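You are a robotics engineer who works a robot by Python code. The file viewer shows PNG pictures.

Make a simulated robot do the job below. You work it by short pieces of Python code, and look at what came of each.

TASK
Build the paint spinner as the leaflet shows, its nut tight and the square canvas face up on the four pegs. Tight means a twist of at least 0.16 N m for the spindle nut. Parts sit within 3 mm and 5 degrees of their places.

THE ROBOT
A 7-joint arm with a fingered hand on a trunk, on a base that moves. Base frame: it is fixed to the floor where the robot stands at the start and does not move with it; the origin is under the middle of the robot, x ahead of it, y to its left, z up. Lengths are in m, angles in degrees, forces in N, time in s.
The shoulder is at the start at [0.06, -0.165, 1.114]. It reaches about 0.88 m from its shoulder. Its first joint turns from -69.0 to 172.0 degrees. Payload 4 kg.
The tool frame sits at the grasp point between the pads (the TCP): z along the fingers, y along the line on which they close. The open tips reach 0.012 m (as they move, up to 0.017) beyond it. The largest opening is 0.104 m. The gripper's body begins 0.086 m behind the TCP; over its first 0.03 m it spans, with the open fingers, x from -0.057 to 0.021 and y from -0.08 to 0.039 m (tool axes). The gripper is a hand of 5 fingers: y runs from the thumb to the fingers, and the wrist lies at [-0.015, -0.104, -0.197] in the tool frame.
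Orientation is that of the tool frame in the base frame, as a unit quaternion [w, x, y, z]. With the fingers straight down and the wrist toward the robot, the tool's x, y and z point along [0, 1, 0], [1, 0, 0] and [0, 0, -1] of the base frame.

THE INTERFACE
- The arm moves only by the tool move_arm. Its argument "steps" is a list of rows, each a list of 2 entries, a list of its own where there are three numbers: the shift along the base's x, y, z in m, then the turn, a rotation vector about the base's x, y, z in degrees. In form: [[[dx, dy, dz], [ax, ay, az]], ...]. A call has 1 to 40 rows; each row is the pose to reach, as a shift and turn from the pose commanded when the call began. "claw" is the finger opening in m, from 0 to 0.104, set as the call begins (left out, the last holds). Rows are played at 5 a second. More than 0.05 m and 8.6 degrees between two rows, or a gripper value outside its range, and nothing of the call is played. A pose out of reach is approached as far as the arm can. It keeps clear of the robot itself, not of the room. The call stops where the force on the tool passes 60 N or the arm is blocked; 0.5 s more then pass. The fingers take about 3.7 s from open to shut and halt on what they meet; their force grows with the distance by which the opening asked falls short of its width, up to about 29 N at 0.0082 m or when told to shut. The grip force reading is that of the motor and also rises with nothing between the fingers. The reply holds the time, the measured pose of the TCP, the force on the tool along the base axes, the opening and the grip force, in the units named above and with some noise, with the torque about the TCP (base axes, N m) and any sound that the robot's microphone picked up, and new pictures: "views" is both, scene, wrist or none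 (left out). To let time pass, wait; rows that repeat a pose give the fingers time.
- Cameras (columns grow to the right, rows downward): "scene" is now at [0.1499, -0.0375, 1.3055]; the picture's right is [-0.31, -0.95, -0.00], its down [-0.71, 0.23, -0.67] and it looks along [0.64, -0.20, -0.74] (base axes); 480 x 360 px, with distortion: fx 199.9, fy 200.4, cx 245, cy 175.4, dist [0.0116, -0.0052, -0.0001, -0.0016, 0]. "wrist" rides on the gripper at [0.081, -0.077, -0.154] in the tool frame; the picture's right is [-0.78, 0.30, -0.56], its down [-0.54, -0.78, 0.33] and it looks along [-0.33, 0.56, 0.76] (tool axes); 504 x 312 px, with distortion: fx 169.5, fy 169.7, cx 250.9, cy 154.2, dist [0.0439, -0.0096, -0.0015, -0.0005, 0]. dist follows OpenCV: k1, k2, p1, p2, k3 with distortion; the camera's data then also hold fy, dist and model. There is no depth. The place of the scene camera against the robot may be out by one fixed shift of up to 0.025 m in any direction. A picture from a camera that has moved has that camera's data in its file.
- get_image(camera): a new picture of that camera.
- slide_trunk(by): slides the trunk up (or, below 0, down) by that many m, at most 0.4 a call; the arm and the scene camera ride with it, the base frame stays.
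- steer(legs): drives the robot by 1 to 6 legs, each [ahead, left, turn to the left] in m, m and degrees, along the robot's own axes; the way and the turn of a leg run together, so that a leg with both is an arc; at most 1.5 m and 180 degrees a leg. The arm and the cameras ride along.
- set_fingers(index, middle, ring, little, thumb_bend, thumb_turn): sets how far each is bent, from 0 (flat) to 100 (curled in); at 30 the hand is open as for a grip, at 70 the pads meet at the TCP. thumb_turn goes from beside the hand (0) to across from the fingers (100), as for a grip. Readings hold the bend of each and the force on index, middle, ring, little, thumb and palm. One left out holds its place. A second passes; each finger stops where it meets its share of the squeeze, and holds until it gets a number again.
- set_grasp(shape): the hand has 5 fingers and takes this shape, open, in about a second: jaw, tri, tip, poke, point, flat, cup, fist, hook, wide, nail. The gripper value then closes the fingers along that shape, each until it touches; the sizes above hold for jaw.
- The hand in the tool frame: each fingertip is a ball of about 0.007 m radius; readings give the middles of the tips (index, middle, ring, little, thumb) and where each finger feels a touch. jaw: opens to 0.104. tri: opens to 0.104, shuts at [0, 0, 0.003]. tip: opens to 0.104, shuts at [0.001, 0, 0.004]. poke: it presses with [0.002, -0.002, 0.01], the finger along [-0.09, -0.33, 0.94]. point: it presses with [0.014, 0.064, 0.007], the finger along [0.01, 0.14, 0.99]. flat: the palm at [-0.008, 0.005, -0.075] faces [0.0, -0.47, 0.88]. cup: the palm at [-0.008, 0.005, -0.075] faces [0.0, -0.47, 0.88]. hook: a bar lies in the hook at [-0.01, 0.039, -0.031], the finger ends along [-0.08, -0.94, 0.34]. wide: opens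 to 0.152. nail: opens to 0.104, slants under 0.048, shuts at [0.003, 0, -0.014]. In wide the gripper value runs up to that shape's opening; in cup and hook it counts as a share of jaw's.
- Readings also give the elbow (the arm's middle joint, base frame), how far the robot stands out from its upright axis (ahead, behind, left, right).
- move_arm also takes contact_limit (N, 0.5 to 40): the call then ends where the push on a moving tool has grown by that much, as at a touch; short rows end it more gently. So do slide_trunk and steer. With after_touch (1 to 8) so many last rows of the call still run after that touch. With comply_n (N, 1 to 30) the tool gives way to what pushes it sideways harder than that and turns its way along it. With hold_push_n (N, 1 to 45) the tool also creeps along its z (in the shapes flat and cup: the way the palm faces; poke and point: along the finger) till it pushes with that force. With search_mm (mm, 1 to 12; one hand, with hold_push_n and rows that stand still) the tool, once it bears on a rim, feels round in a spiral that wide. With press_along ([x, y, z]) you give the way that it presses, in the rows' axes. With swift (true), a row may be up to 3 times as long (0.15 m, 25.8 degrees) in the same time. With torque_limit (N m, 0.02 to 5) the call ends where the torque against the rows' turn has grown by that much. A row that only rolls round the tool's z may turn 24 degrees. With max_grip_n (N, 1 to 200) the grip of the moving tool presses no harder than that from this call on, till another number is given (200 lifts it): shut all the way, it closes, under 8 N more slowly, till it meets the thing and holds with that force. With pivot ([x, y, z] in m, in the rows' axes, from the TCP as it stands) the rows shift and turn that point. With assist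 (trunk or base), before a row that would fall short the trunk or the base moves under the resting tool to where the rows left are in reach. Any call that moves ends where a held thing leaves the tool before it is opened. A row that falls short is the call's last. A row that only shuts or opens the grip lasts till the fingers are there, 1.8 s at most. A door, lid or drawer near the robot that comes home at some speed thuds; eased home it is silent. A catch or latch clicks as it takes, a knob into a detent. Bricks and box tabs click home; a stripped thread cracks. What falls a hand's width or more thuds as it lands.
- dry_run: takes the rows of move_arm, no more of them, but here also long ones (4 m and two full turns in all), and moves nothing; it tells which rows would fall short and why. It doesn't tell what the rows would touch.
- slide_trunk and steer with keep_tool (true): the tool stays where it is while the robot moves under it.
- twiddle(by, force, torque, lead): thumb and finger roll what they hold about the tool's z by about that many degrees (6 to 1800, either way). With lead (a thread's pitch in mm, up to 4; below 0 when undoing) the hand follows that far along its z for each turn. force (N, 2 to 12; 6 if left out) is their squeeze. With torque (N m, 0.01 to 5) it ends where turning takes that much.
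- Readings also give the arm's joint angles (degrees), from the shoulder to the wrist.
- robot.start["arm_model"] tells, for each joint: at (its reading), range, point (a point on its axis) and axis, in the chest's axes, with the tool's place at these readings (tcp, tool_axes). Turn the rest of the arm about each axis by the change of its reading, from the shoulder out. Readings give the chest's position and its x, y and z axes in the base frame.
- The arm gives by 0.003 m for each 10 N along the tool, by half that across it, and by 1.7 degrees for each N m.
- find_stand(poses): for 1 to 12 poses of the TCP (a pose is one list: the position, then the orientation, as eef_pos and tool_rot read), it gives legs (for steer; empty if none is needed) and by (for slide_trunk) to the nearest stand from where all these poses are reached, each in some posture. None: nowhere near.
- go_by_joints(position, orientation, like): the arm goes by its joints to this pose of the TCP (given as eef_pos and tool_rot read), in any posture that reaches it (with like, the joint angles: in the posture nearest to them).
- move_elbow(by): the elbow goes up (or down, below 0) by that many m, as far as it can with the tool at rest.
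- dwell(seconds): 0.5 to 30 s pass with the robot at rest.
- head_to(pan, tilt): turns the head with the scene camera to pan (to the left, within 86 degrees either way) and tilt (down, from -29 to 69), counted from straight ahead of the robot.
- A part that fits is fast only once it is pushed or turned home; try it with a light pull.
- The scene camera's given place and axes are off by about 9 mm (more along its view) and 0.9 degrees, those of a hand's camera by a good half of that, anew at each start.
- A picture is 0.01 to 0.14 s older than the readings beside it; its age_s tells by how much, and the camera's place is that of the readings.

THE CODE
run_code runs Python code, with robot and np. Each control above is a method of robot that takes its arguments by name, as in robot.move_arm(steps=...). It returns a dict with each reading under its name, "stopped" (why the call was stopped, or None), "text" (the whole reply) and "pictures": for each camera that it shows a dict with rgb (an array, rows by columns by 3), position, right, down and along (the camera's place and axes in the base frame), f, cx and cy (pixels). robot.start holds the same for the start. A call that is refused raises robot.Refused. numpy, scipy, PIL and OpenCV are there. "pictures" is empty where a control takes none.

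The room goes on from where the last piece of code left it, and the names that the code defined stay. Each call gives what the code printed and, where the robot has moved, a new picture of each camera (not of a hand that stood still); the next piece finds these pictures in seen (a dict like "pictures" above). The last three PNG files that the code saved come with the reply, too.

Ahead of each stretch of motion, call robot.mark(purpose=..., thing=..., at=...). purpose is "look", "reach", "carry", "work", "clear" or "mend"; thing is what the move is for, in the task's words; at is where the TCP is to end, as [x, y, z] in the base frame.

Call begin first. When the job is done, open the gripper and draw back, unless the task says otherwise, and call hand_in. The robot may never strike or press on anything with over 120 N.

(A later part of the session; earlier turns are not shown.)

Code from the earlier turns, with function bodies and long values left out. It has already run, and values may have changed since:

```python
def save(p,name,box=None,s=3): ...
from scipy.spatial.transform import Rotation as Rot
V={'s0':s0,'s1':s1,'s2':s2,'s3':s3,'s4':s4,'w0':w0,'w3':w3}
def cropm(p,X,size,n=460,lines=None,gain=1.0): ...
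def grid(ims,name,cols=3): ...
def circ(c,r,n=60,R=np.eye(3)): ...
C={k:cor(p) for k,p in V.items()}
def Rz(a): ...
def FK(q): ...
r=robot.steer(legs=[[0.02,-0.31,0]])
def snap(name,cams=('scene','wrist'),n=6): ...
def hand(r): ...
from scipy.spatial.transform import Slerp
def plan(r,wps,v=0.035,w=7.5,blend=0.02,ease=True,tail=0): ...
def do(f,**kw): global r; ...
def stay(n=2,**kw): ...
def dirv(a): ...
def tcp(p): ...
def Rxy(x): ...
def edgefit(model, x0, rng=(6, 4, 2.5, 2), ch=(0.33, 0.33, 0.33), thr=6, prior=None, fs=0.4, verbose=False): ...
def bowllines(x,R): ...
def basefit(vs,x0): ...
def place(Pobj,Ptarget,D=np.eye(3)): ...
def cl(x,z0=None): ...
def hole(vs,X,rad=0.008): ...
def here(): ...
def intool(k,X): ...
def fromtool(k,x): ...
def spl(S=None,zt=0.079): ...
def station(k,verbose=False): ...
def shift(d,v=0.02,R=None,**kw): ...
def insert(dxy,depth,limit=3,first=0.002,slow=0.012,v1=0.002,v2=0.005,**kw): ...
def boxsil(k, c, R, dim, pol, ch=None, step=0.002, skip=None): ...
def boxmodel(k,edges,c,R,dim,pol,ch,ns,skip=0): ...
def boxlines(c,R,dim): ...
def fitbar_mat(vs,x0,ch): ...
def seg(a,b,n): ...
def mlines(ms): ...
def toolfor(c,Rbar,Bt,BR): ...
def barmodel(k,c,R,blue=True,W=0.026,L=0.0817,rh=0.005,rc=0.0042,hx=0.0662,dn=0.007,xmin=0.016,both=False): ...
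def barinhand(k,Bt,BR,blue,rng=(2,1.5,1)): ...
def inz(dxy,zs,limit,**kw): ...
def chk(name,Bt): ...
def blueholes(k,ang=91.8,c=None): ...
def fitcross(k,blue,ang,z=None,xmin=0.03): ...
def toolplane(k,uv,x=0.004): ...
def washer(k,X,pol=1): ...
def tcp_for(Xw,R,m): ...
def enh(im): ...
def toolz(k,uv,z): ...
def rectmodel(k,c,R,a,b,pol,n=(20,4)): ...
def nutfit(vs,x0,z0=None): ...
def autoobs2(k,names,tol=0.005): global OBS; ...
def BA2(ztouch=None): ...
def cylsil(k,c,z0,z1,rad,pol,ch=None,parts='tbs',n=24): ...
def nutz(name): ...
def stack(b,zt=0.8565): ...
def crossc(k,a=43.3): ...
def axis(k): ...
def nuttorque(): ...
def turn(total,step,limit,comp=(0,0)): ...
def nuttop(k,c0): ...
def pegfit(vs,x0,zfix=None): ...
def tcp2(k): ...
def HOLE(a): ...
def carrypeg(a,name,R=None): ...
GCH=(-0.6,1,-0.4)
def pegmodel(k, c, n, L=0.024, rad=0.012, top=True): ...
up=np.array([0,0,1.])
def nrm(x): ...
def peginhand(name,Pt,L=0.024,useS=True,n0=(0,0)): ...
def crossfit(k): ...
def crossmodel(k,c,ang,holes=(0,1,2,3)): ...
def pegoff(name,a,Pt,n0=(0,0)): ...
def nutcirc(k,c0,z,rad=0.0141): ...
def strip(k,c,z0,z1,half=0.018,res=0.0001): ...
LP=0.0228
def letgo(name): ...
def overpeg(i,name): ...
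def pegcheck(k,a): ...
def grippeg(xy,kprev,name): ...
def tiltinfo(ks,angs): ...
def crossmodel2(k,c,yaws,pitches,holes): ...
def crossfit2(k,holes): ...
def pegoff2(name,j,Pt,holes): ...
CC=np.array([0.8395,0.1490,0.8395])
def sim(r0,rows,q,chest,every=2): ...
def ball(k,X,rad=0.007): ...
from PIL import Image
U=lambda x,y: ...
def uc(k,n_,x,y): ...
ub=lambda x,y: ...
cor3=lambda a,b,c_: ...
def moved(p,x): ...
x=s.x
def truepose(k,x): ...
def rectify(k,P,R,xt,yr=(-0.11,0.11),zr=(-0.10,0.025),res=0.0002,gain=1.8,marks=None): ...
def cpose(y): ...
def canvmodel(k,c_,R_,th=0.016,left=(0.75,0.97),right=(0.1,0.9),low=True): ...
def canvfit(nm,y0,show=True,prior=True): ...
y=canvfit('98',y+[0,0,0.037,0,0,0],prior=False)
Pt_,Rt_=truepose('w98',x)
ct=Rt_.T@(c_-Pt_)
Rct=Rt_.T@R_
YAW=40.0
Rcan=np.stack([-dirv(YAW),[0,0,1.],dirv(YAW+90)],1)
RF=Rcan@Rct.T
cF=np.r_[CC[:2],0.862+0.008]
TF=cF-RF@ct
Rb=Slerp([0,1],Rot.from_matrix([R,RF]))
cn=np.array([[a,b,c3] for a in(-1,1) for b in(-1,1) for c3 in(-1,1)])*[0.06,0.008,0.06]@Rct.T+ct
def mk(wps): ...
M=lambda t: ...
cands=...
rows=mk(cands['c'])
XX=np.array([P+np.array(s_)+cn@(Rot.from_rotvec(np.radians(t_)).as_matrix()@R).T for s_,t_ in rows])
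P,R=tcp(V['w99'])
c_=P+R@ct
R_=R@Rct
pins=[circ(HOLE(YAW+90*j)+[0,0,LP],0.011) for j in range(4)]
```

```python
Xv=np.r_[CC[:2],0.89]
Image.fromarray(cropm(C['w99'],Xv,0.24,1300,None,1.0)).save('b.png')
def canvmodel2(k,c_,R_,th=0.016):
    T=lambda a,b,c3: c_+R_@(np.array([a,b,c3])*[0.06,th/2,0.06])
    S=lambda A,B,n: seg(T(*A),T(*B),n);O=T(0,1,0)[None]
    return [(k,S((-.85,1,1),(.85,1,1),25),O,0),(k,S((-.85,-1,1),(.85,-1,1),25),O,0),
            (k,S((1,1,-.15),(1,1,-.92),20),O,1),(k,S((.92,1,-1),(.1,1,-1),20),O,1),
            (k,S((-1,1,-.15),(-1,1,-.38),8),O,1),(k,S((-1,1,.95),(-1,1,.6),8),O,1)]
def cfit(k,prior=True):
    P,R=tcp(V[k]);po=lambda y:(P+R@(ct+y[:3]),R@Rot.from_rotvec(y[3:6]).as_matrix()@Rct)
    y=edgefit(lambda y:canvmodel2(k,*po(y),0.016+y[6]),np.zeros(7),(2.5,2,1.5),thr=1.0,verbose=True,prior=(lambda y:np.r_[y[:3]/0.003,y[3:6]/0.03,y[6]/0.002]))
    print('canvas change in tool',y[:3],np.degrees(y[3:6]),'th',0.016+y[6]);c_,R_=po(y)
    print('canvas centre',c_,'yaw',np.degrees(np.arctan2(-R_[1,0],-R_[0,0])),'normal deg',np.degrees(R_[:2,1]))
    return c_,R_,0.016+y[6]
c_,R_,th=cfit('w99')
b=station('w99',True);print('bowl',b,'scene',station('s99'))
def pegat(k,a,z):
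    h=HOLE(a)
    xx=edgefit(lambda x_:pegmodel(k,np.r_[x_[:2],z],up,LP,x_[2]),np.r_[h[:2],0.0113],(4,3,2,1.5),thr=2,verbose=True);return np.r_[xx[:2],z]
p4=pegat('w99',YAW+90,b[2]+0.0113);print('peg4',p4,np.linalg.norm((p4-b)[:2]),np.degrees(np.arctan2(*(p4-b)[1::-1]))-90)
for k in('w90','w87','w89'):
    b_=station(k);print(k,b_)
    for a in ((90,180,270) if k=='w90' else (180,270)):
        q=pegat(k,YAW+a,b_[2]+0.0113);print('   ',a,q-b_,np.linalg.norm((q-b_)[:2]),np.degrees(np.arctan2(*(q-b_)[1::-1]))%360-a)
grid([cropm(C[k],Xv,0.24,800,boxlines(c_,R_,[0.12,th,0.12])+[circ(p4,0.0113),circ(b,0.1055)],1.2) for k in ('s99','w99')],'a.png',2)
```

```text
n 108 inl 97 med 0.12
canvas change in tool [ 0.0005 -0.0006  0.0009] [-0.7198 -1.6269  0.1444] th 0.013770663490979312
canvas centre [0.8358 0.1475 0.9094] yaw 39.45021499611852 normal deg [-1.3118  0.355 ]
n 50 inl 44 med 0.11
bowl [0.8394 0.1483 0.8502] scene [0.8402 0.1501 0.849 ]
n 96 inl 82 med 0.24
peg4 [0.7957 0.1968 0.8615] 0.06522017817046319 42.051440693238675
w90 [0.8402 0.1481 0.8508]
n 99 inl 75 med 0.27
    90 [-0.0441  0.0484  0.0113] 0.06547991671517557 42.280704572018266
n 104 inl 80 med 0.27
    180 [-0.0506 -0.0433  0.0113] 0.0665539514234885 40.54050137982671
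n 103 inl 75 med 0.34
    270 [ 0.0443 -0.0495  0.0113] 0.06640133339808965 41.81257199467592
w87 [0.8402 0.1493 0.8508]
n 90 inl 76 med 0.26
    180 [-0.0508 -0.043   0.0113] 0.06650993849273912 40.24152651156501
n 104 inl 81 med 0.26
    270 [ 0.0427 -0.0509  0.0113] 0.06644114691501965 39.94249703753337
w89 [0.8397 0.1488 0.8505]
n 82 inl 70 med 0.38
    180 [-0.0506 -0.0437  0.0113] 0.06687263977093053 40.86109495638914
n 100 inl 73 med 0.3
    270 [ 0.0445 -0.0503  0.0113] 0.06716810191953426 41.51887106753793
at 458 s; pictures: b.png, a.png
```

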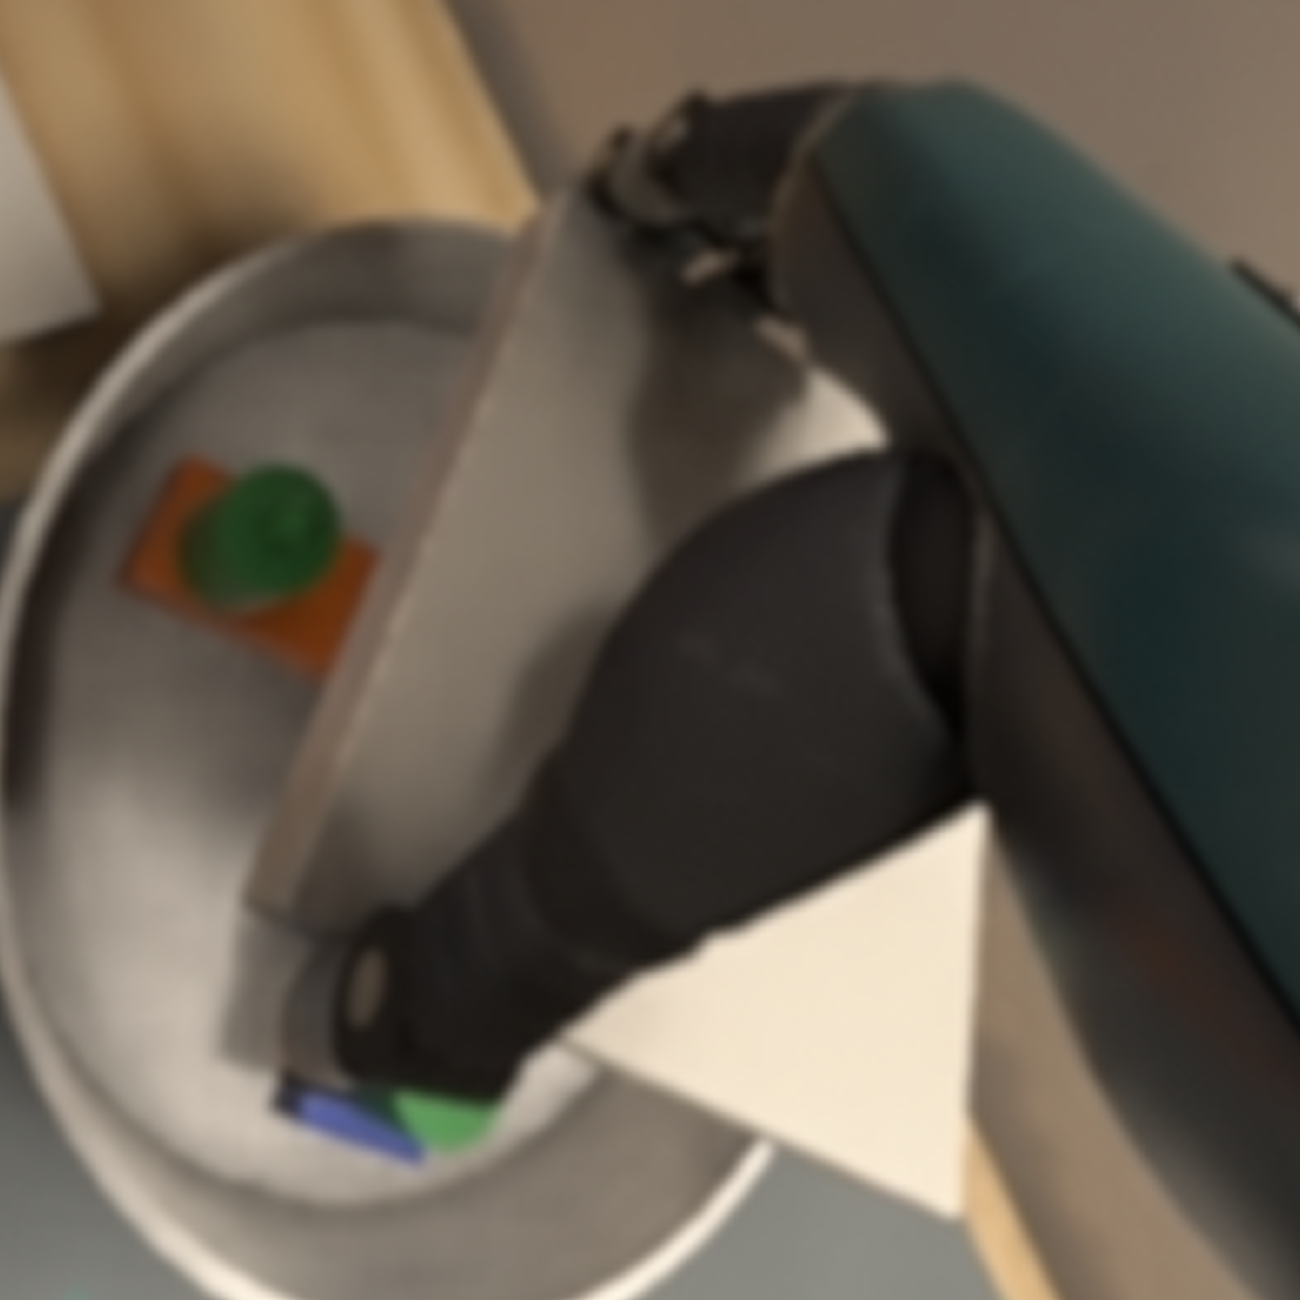

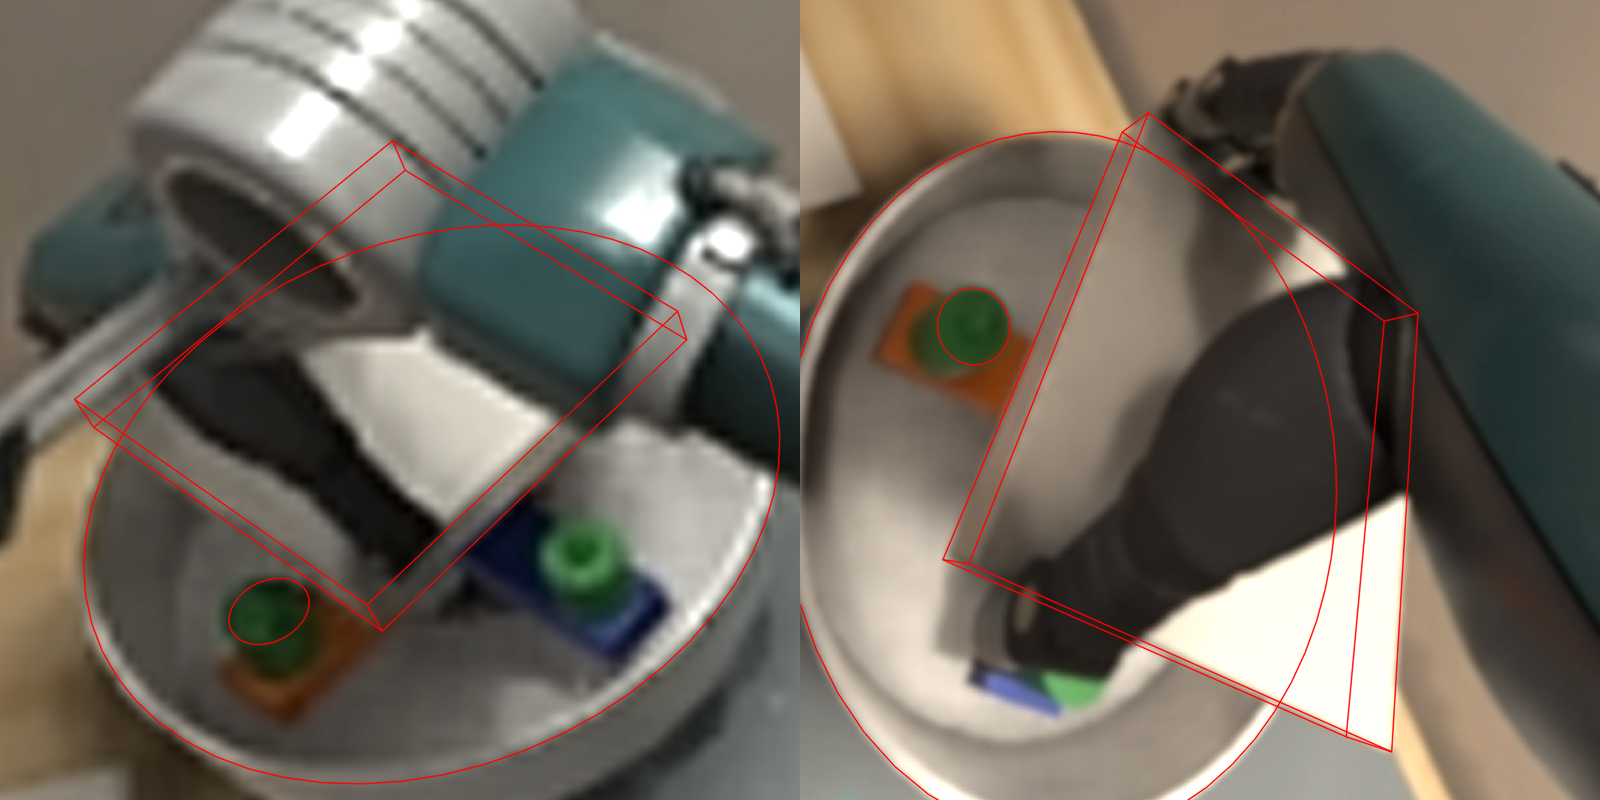

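```python
YAW=41.5
def correction(k,c_,R_,tgt,g=1.0,gr=0.85):
    Rcan=np.stack([-dirv(YAW),[0,0,1.],dirv(YAW+90)],1)
    rv=Rot.from_matrix(Rcan@R_.T).as_rotvec()*gr;D=Rot.from_rotvec(rv).as_matrix()
    P,R=tcp(V[k]);d=c_+(tgt-c_)*[g,g,1]+D@(P-c_)-P
    return d,np.degrees(rv)
d,rv=correction('w99',c_,R_,np.r_[b[:2]+[0.0001,-0.0004],c_[2]-0.024]);print(d,rv)
do(robot.move_arm,steps=[[(d*[s,s,u]).tolist(),(rv*s).tolist()] for s,u in ((0.4,0.15),(0.8,0.45),(1,0.75),(1,0.93),(1,1))])
snap('100',n=12)
c_,R_,th=cfit('w100')
b=station('w100',True);print('bowl',b,'canvas-bowl',c_-b)
p4=pegat('w100',YAW+90,b[2]+0.0113);print('peg4',p4,np.linalg.norm((p4-b)[:2]),np.degrees(np.arctan2(*(p4-b)[1::-1]))-90,'in canvas',R_.T@(p4-c_))
Xv=np.r_[CC[:2],0.875]
grid([cropm(C[k],Xv,0.24,800,boxlines(c_,R_,[0.12,th,0.12])+[circ(p4,0.0113),circ(b,0.1055)],1.2) for k in ('s100','w100')],'a.png',2)
```

```text
[ 0.0024 -0.0003 -0.0233] [0.2817 1.1204 1.7487]
stopped None; eef_pos [0.813, 0.1833, 0.8782]; wrist_force [-0.5, 0.6, -0.8]; torque [0.06, 0.01, 0.0]; width 0.1142; grip_force 13.9; finger forces [7.2, 3.4, 6.9, 0.1, 17.5, 0.0]; joint angles [43.5, 6.0, -48.8, 79.3, 32.9, -67.1, 5.6]; 
  >> touch [[0.0061, 0.0587, -0.0081], [-0.011, 0.0588, 0.0007], [-0.0279, 0.0593, -0.0058], None, [0.0, -0.0612, -0.0114]]
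  >> joints allow a turn about the tool's z of [90.0, -80.0]
   psi 42.2 z [ 0.0018  0.0189 -0.9998] elbow [0.524, -0.1217, 1.0083]
n 111 inl 92 med 0.14
canvas change in tool [ 0.0001 -0.0006  0.0006] [-0.5937 -2.2648 -0.17  ] th 0.013645987533303804
canvas centre [0.8403 0.1481 0.8872] yaw 41.49094101677533 normal deg [-0.4405  0.865 ]
n 57 inl 43 med 0.17
bowl [0.84   0.1482 0.8515] canvas-bowl [ 0.0003 -0.0001  0.0358]
n 94 inl 84 med 0.23
peg4 [0.796  0.1968 0.8628] 0.06557047219715247 42.16582640222339 in canvas [ 0.0008 -0.0234  0.0662]
at 459 s; pictures: scene, wrist, a.png
```

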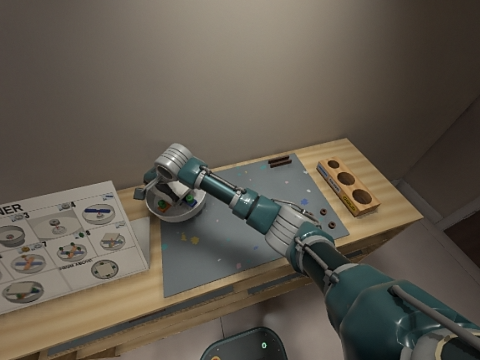

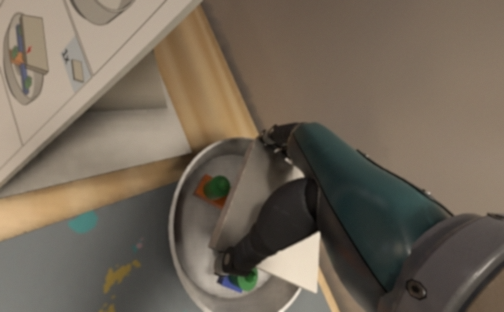

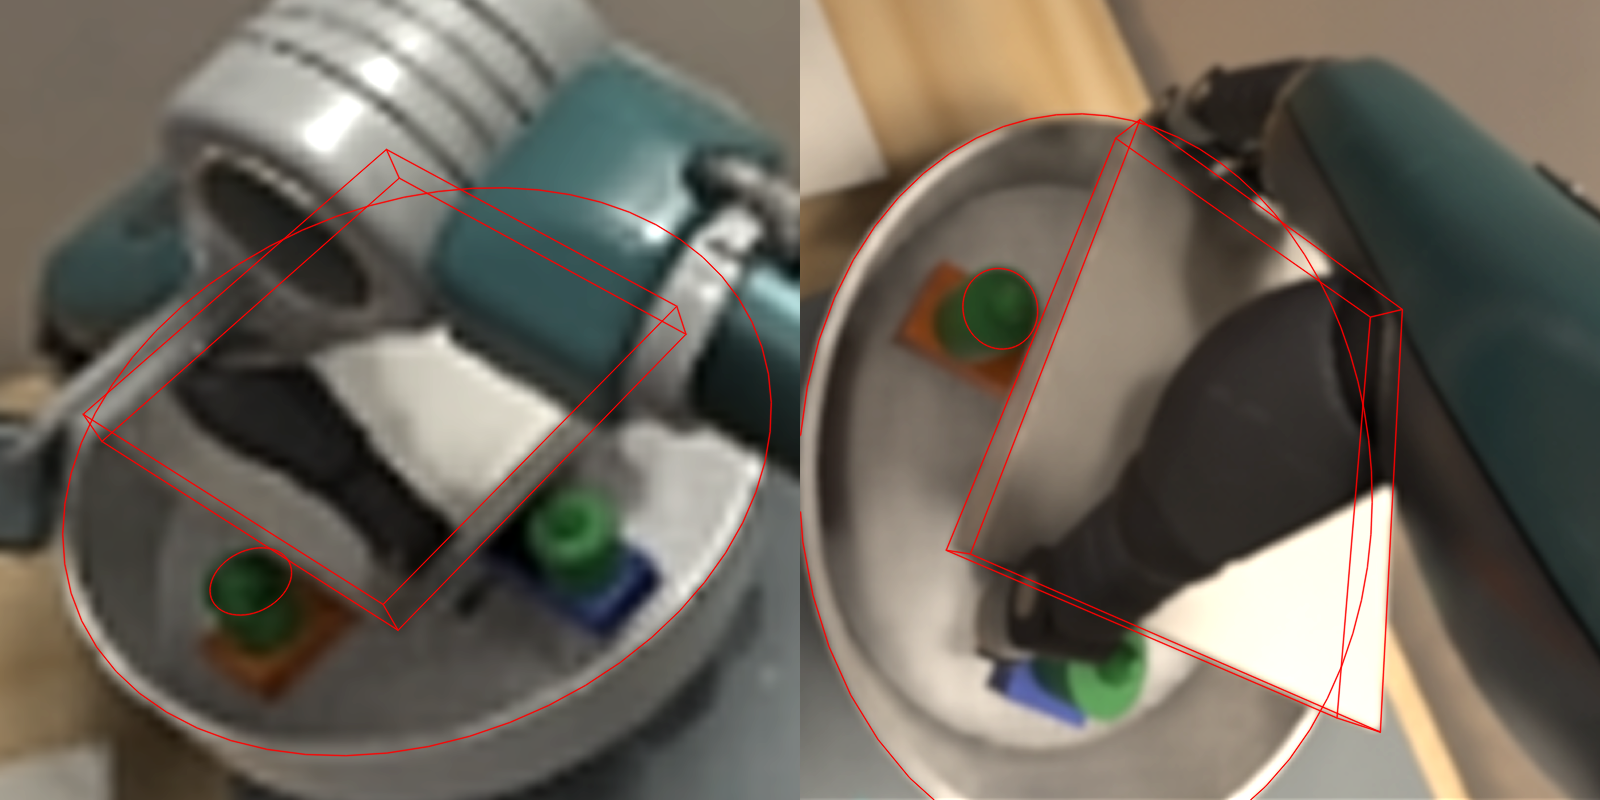

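```python
def pegtop(k,a,z,ang):
    h=HOLE(a);t=np.radians(np.linspace(ang[0],ang[1],40))
    xx=edgefit(lambda x_:[(k,np.r_[x_[:2],z]+0.0113*np.c_[np.cos(t),np.sin(t),0*t],np.r_[x_[:2],z][None],1,GCH)],h[:2],(3,2,1.5),thr=2,verbose=True);return np.r_[xx,z]
p3=pegtop('w100',YAW+180,b[2]+0.0113,(YAW+180-10,YAW+180+120));q3=R_.T@(p3-c_);print('peg3 in canvas',q3)
assert abs(q3[0]-0.066)<0.0016
z0=hand(r)[0][2]
dxy=(b[:2]+[0.0001,-0.0004]-c_[:2])*0.5+(R_[:2,0]*(q3[0]-0.066))*0.4;print(dxy)
inz(dxy,np.linspace(0.002,0.0185,10),2.5)
print('went',z0-hand(r)[0][2])
snap('101',n=12)
c_,R_,th=cfit('w101')
b=station('w101',True);print('bowl',b,'canvas-bowl',c_-b)
Xv=np.r_[CC[:2],0.865]
grid([cropm(C[k],Xv,0.24,800,None,1.3) for k in ('s101','w101')],'a.png',2)
```

```text
n 40 inl 40 med 0.12
peg3 in canvas [ 0.0672 -0.0247  0.0012]
[-0.0004 -0.0005]
stopped stopped in row 10: the force on the tool changed by as much as was asked; the commanded pose now lies on the row's line, as far along as the tool got; eef_pos [0.8114, 0.1834, 0.8628]; wrist_force [0.6, 0.7, 1.2]; torque [0.03, -0.02, 0.0]; width 0.1142; grip_force 14.1; finger forces [6.9, 3.4, 7.0, 0.1, 17.3, 0.0]; joint angles [42.5, 6.0, -49.1, 78.1, 32.5, -65.2, 5.0]; 
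  >> touch [[0.0056, 0.0591, -0.0084], [-0.011, 0.0587, 0.0017], [-0.0279, 0.0591, -0.0064], None, [-0.0002, -0.0616, -0.0104]]
  >> joints allow a turn about the tool's z of [90.0, -80.0]
  >> stopped in row 10 the force on the tool changed by as much as was asked; the commanded pose now lies on the row's line, as far along as the tool got
   psi 42.2 z [ 0.0036  0.0181 -0.9998] elbow [0.5188, -0.1213, 1.006]
went 0.01539999999999997
n 112 inl 97 med 0.14
canvas change in tool [ 0.0005 -0.0007  0.0002] [-0.5354 -1.3646 -0.1918] th 0.01301242713024494
canvas centre [0.8395 0.1482 0.8724] yaw 41.541957652917425 normal deg [0.1806 0.2388]
n 52 inl 45 med 0.18
bowl [0.8397 0.1493 0.8509] canvas-bowl [-0.0002 -0.001   0.0215]
at 462 s; pictures: scene, wrist, a.png
```

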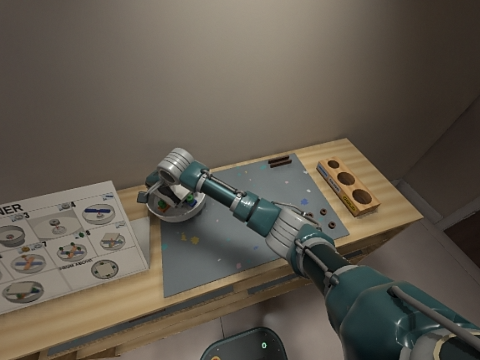

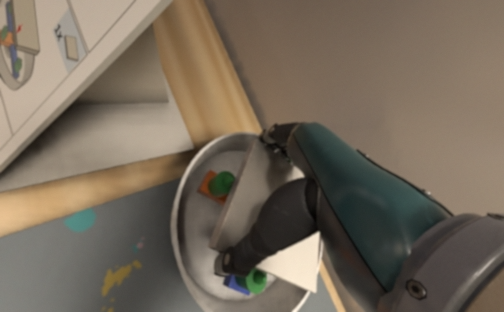

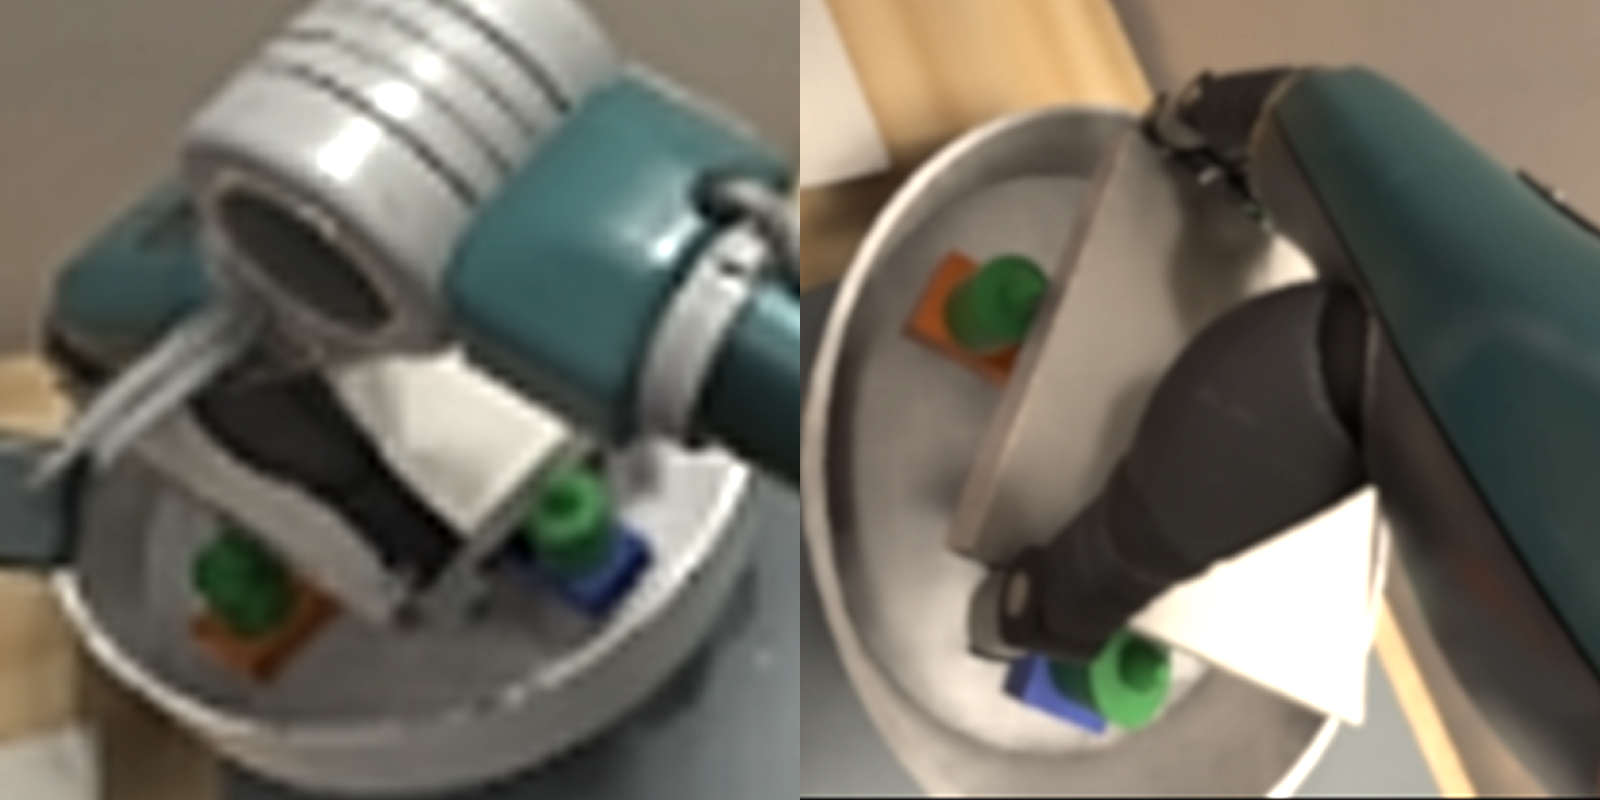

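```python
L=[circ(p4,0.0113),circ(p3,0.0113),circ(p3+[0,0,0.01],0.004),circ(p4+[0,0,0.01],0.004)]
p1=np.r_[2*b[:2]-p3[:2],p3[2]];p2=np.r_[2*b[:2]-p4[:2],p4[2]]
L+=[circ(p1+[0,0,0.01],0.004),circ(p2+[0,0,0.01],0.004)]
ims=[]
for X in (p3,p4):
    ims+=[cropm(C[k],X,0.08,440,L,1.4) for k in ('s100','s101','w100','w101')]
ims+=[cropm(C[k],p1+[0,0,0.01],0.07,440,L_,2.0) for k,L_ in (('w100',L),('w101',L),('w101',None))]+[cropm(C['w101'],p2+[0,0,0.01],0.07,440,L,1.2)]
grid(ims,'a.png',4)
for k in('w100','w101'):
    bb=station(k);a3=pegtop(k,YAW+180,bb[2]+0.0113,(YAW+180-40,YAW+180+120));a4=pegtop(k,YAW+90,bb[2]+0.0113,(YAW+90-110,YAW+90-40));print(k,bb,a3,a4)
```

```text
n 40 inl 37 med 0.15
n 40 inl 40 med 0.11
w100 [0.84   0.1482 0.8515] [0.7892 0.1042 0.8628] [0.796  0.1965 0.8628]
n 40 inl 35 med 0.14
n 40 inl 37 med 0.06
w101 [0.8397 0.1493 0.8509] [0.7896 0.1049 0.8622] [0.7956 0.1979 0.8622]
at 462 s; pictures: a.png
```

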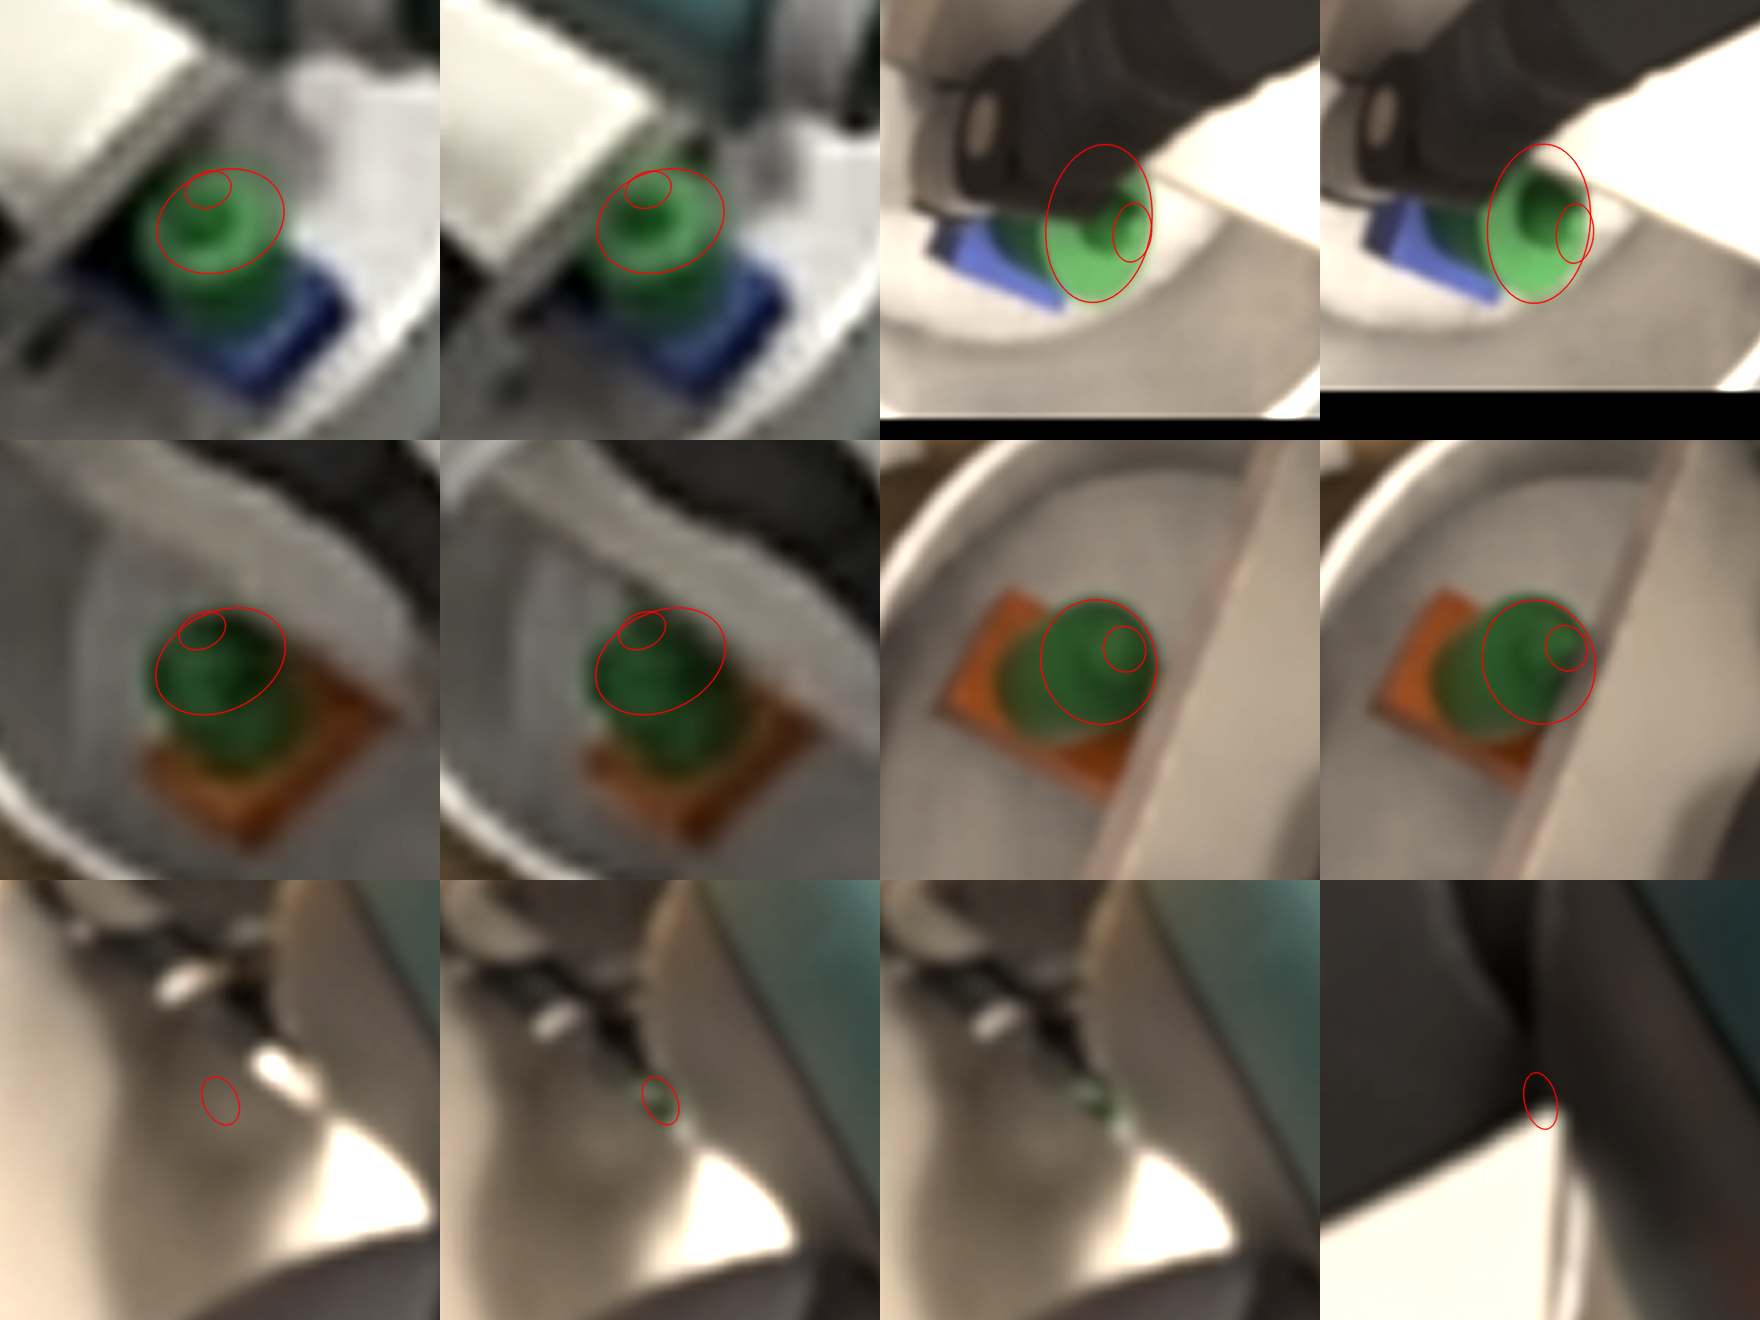

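```python
P,R=hand(r);E=np.array([0.78,-0.02,0.97])
robot.mark(purpose="clear",thing="canvas",at=E.tolist())
stay(2,claw=0.14)
print(r['fingertips'])
assert max(r['finger forces'])<0.5
P,R=hand(r)
rows=[[[0,0,z],[0,0,0]] for z in (0.004,0.013)]
rr=dict(r);rr['eef_pos']=(P+[0,0,0.013]).tolist()
rows+=[[(np.array(s_)+[0,0,0.013]).tolist(),t_] for s_,t_ in plan(rr,[(P+[0,0,0.065],None),(E,None)],v=0.035)]
do(robot.move_arm,steps=rows)
snap('102',n=16)
grid([cropm(C[k],np.r_[CC[:2],0.86],0.24,850,None,1.1) for k in ('s102','w102')],'a.png',2)
```

```text
stopped None; eef_pos [0.8117, 0.1838, 0.8624]; wrist_force [0.2, -0.4, -1.1]; torque [0.0, -0.01, 0.01]; width 0.1406; grip_force 0.0; finger forces [0.0, 0.0, 0.0, 0.1, 0.1, 0.1]; joint angles [42.6, 5.9, -49.1, 77.9, 32.5, -65.2, 5.0]; 
  >> mean force [-0.18, 0.09, -0.12]
  >> joints allow a turn about the tool's z of [90.0, -80.0]
   psi 42.2 z [ 0.0028  0.0163 -0.9999] elbow [0.5188, -0.1213, 1.006]
[[0.0056, 0.0766, -0.0087], [-0.0118, 0.0765, -0.0069], [-0.0281, 0.0766, -0.0114], [-0.0444, 0.0726, -0.0337], [0.0003, -0.078, -0.0089]]
stopped None; eef_pos [0.7798, -0.0228, 0.9709]; wrist_force [0.5, 0.0, -0.3]; torque [-0.01, 0.02, 0.01]; width 0.1406; grip_force 0.1; finger forces [0.0, 0.1, 0.1, 0.1, 0.0, 0.0]; joint angles [39.6, 32.6, -32.4, 103.8, 53.4, -79.8, -2.4]; 
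  >> joints allow a turn about the tool's z of [80.0, -170.0]
   psi 42.2 z [ 0.0055  0.0173 -0.9998] elbow [0.4755, -0.2742, 1.0321]
at 466 s; pictures: scene, wrist, a.png
```

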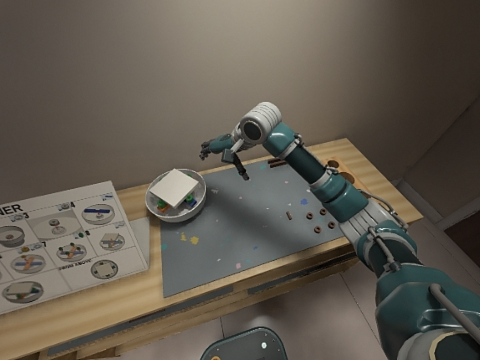

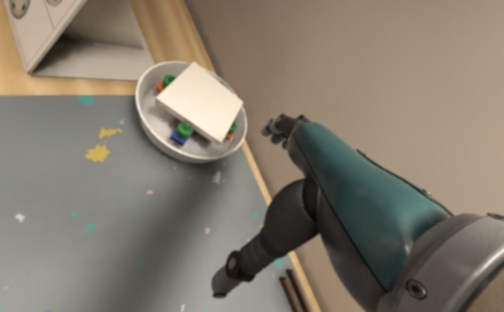

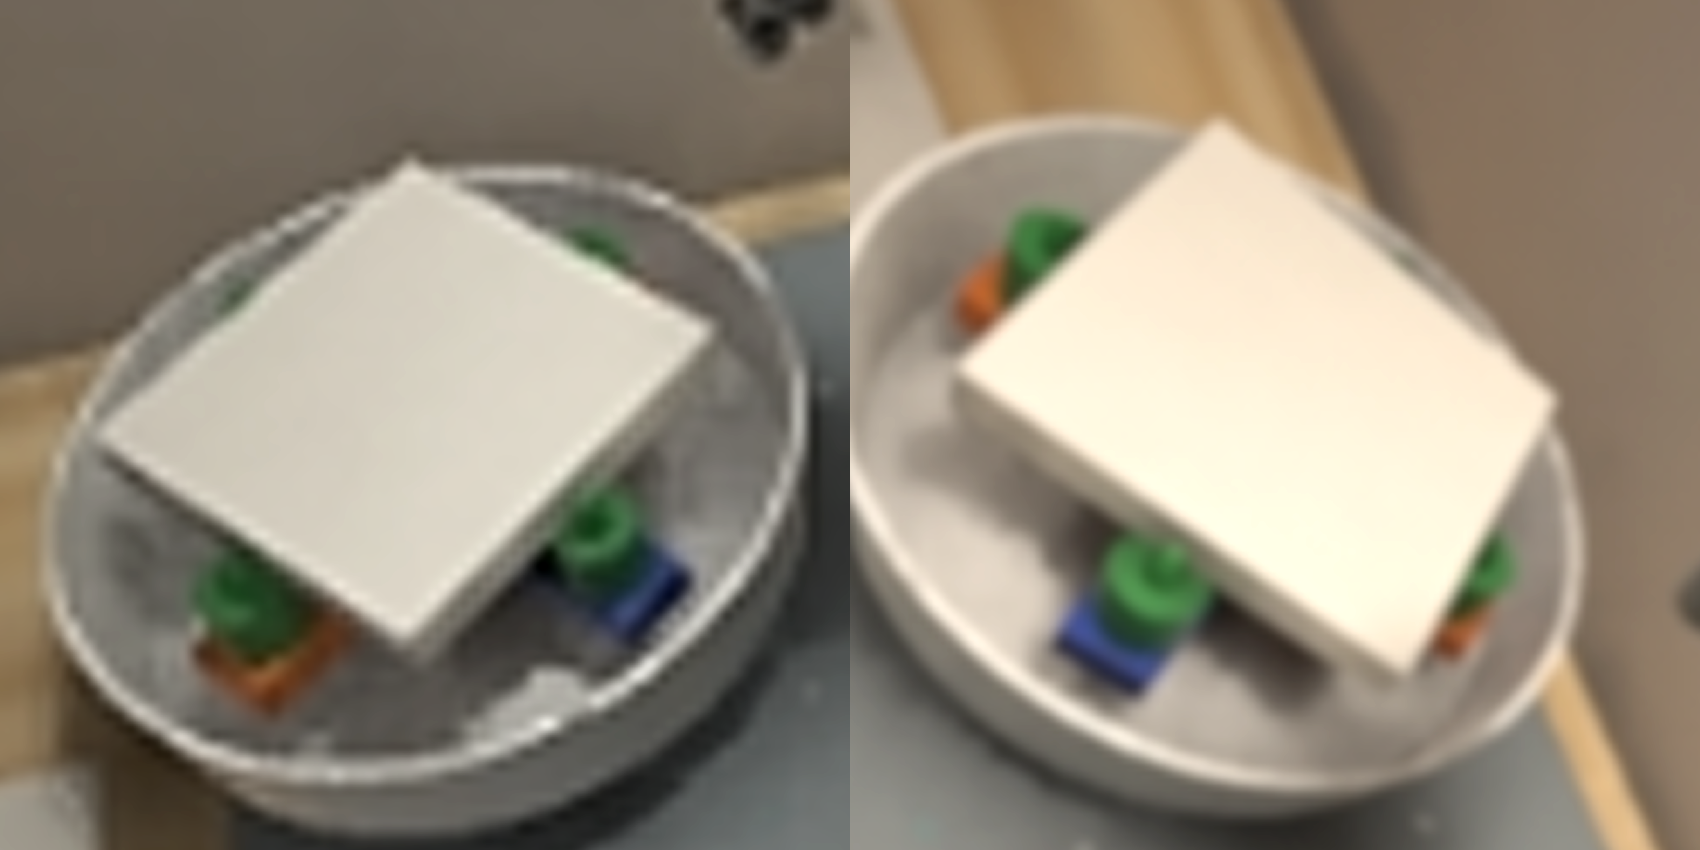

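```python
bs={k:station(k,True) for k in ('s102','w102')};print(bs)
def topm(y,ks):
    out=[]
    for k in ks:
        R_=Rot.from_rotvec(y[3:6]).as_matrix()@Rz(YAW)
        out+=rectmodel(k,bs[k]+y[:3],R_,0.06,0.06,1,(25,25))
    return out
for ks in (['w102'],['s102'],['s102','w102']):
    y=edgefit(lambda y:topm(y,ks),[0,0,0.027,0,0,0],(3,2,1.5),thr=4,verbose=True)
    print(ks,'top centre - rim centre',y[:3],'tilt/yaw',np.degrees(y[3:6]))
bb=bs['w102']
q=pegat('w102',YAW+180,bb[2]+0.0113);print(q-bb,np.linalg.norm((q-bb)[:2]),np.degrees(np.arctan2(*(q-bb)[1::-1]))%360-180)
R_=Rot.from_rotvec(y[3:6]).as_matrix()@Rz(YAW)
grid([cropm(C[k],np.r_[CC[:2],0.86],0.2,850,boxlines(bs[k]+y[:3]-R_[:,2]*0.0075,R_,[0.12,0.12,0.015])+[circ(bs[k]+0.066*dirv(YAW+90*j)+[0,0,0.0113],0.0113) for j in range(4)],1.1) for k in ('s102','w102')],'a.png',2)
save(C['s102'],'b.png',s=3)
```

```text
n 119 inl 115 med 0.13
n 119 inl 114 med 0.16
{'s102': array([0.8376, 0.1487, 0.854 ]), 'w102': array([0.8406, 0.1486, 0.8532])}
n 100 inl 100 med 0.12
['w102'] top centre - rim centre [ 0.0008 -0.0007  0.0267] tilt/yaw [-0.1818 -0.1358 -0.3011]
n 99 inl 98 med 0.01
['s102'] top centre - rim centre [0.0052 0.0002 0.0223] tilt/yaw [ 0.1331 -0.1139 -0.4697]
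n 200 inl 199 med 0.13
['s102', 'w102'] top centre - rim centre [ 0.0011 -0.0009  0.0268] tilt/yaw [ 0.4212  0.4827 -0.3011]
n 104 inl 55 med 0.55
[-0.0503 -0.0428  0.0113] 0.06603449849885468 40.431314872219104
at 466 s; pictures: a.png, b.png
```

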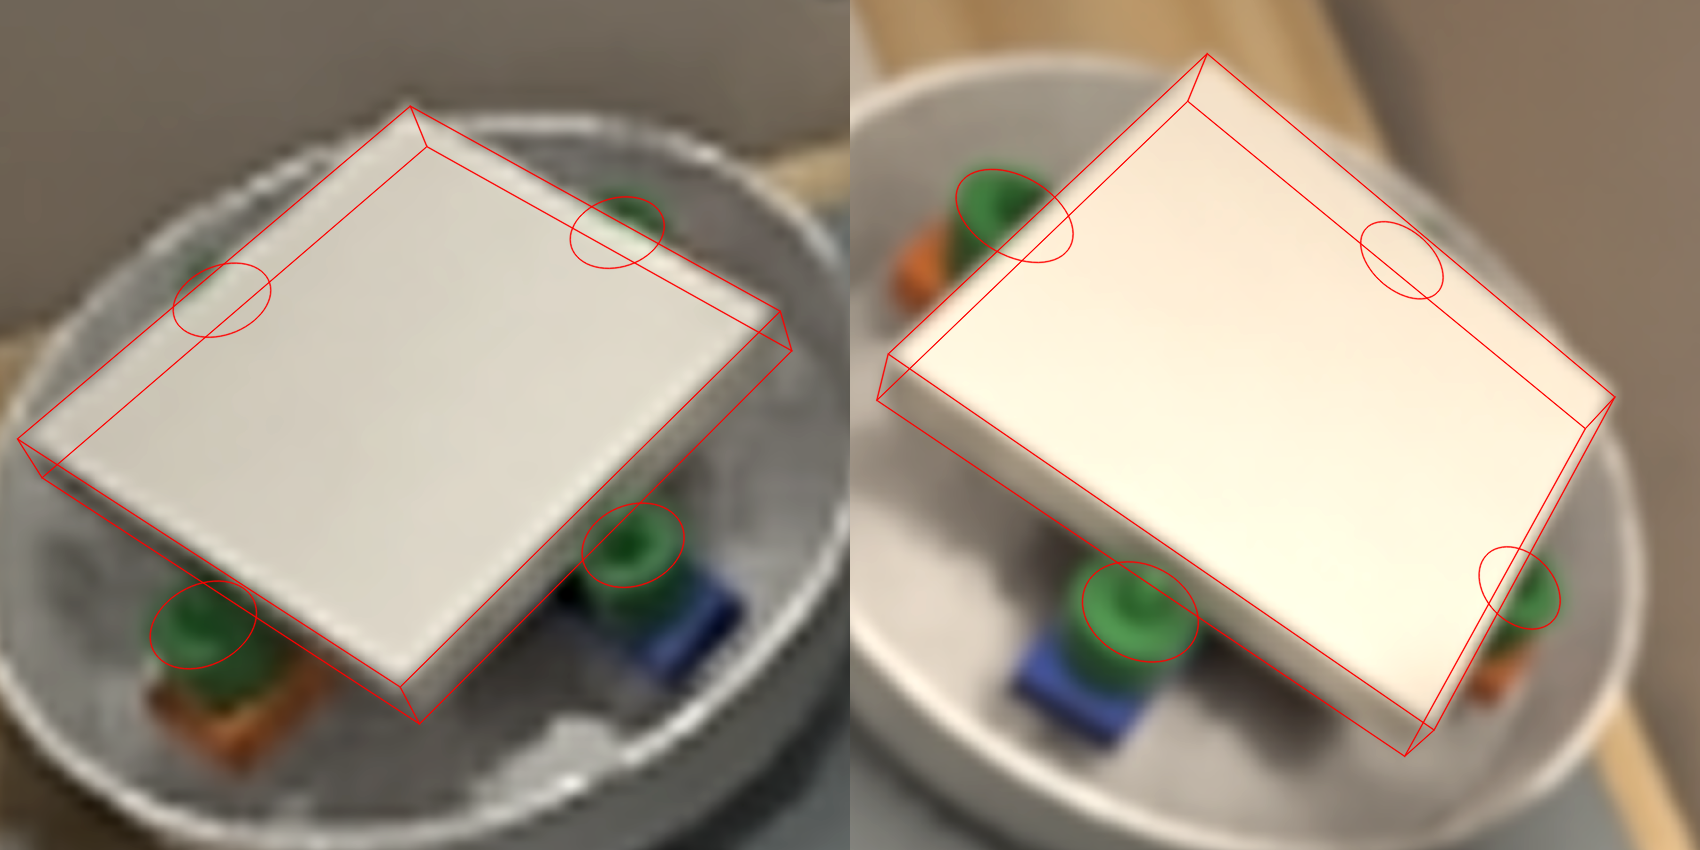

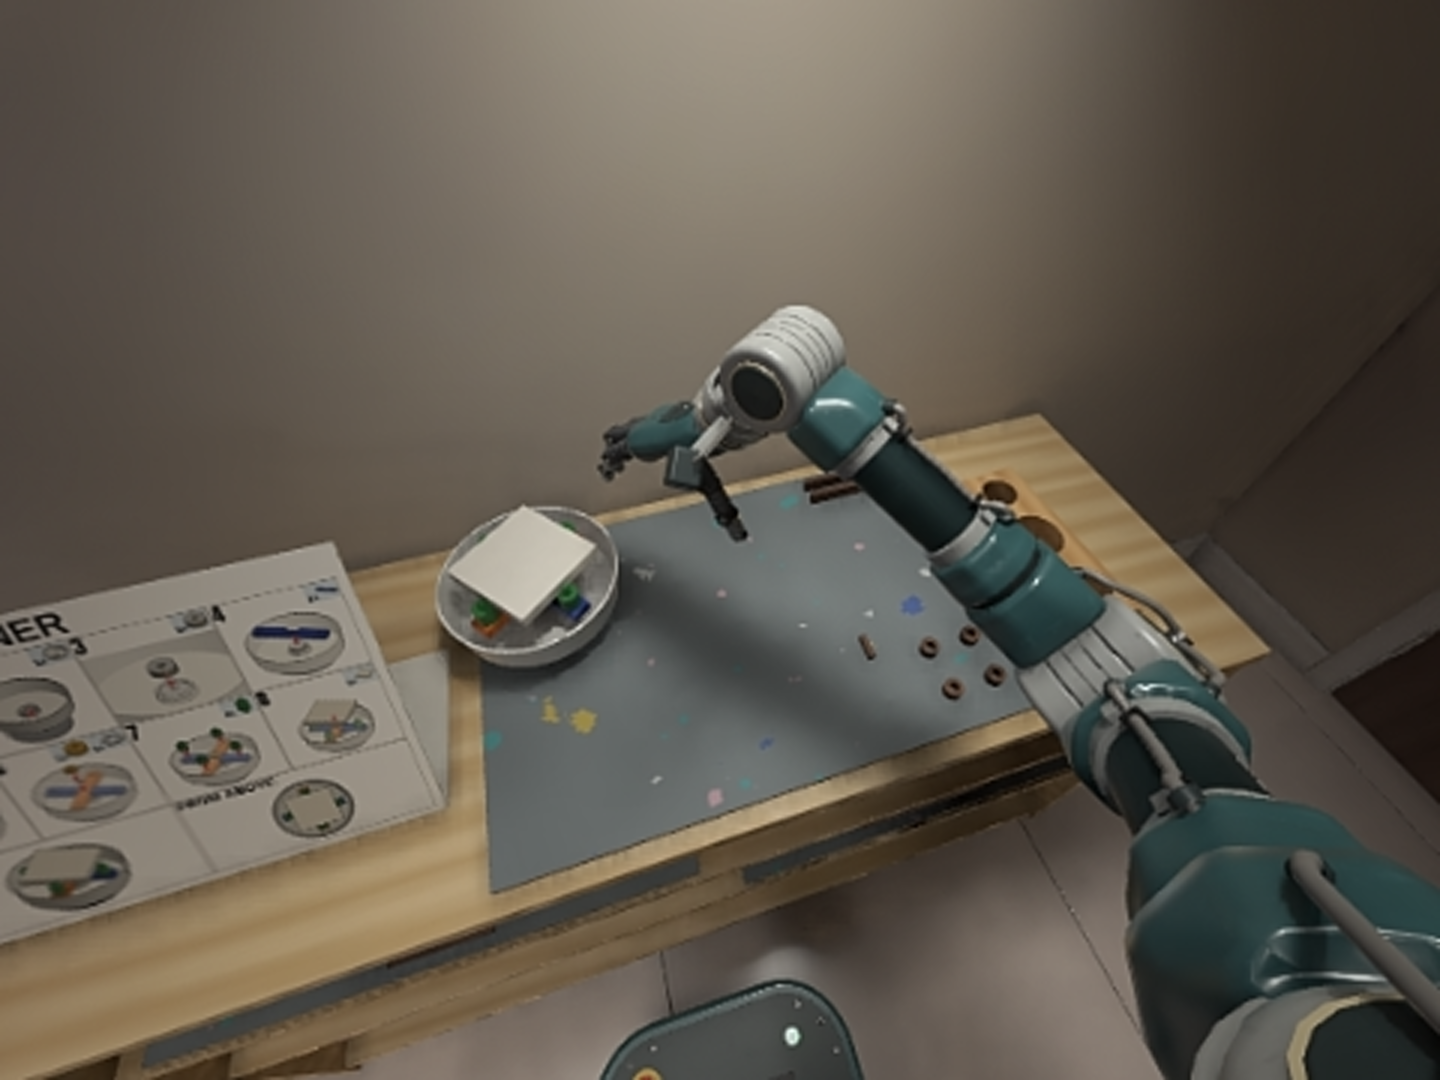

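Request:
hand_in()

```text
Handed in.
```

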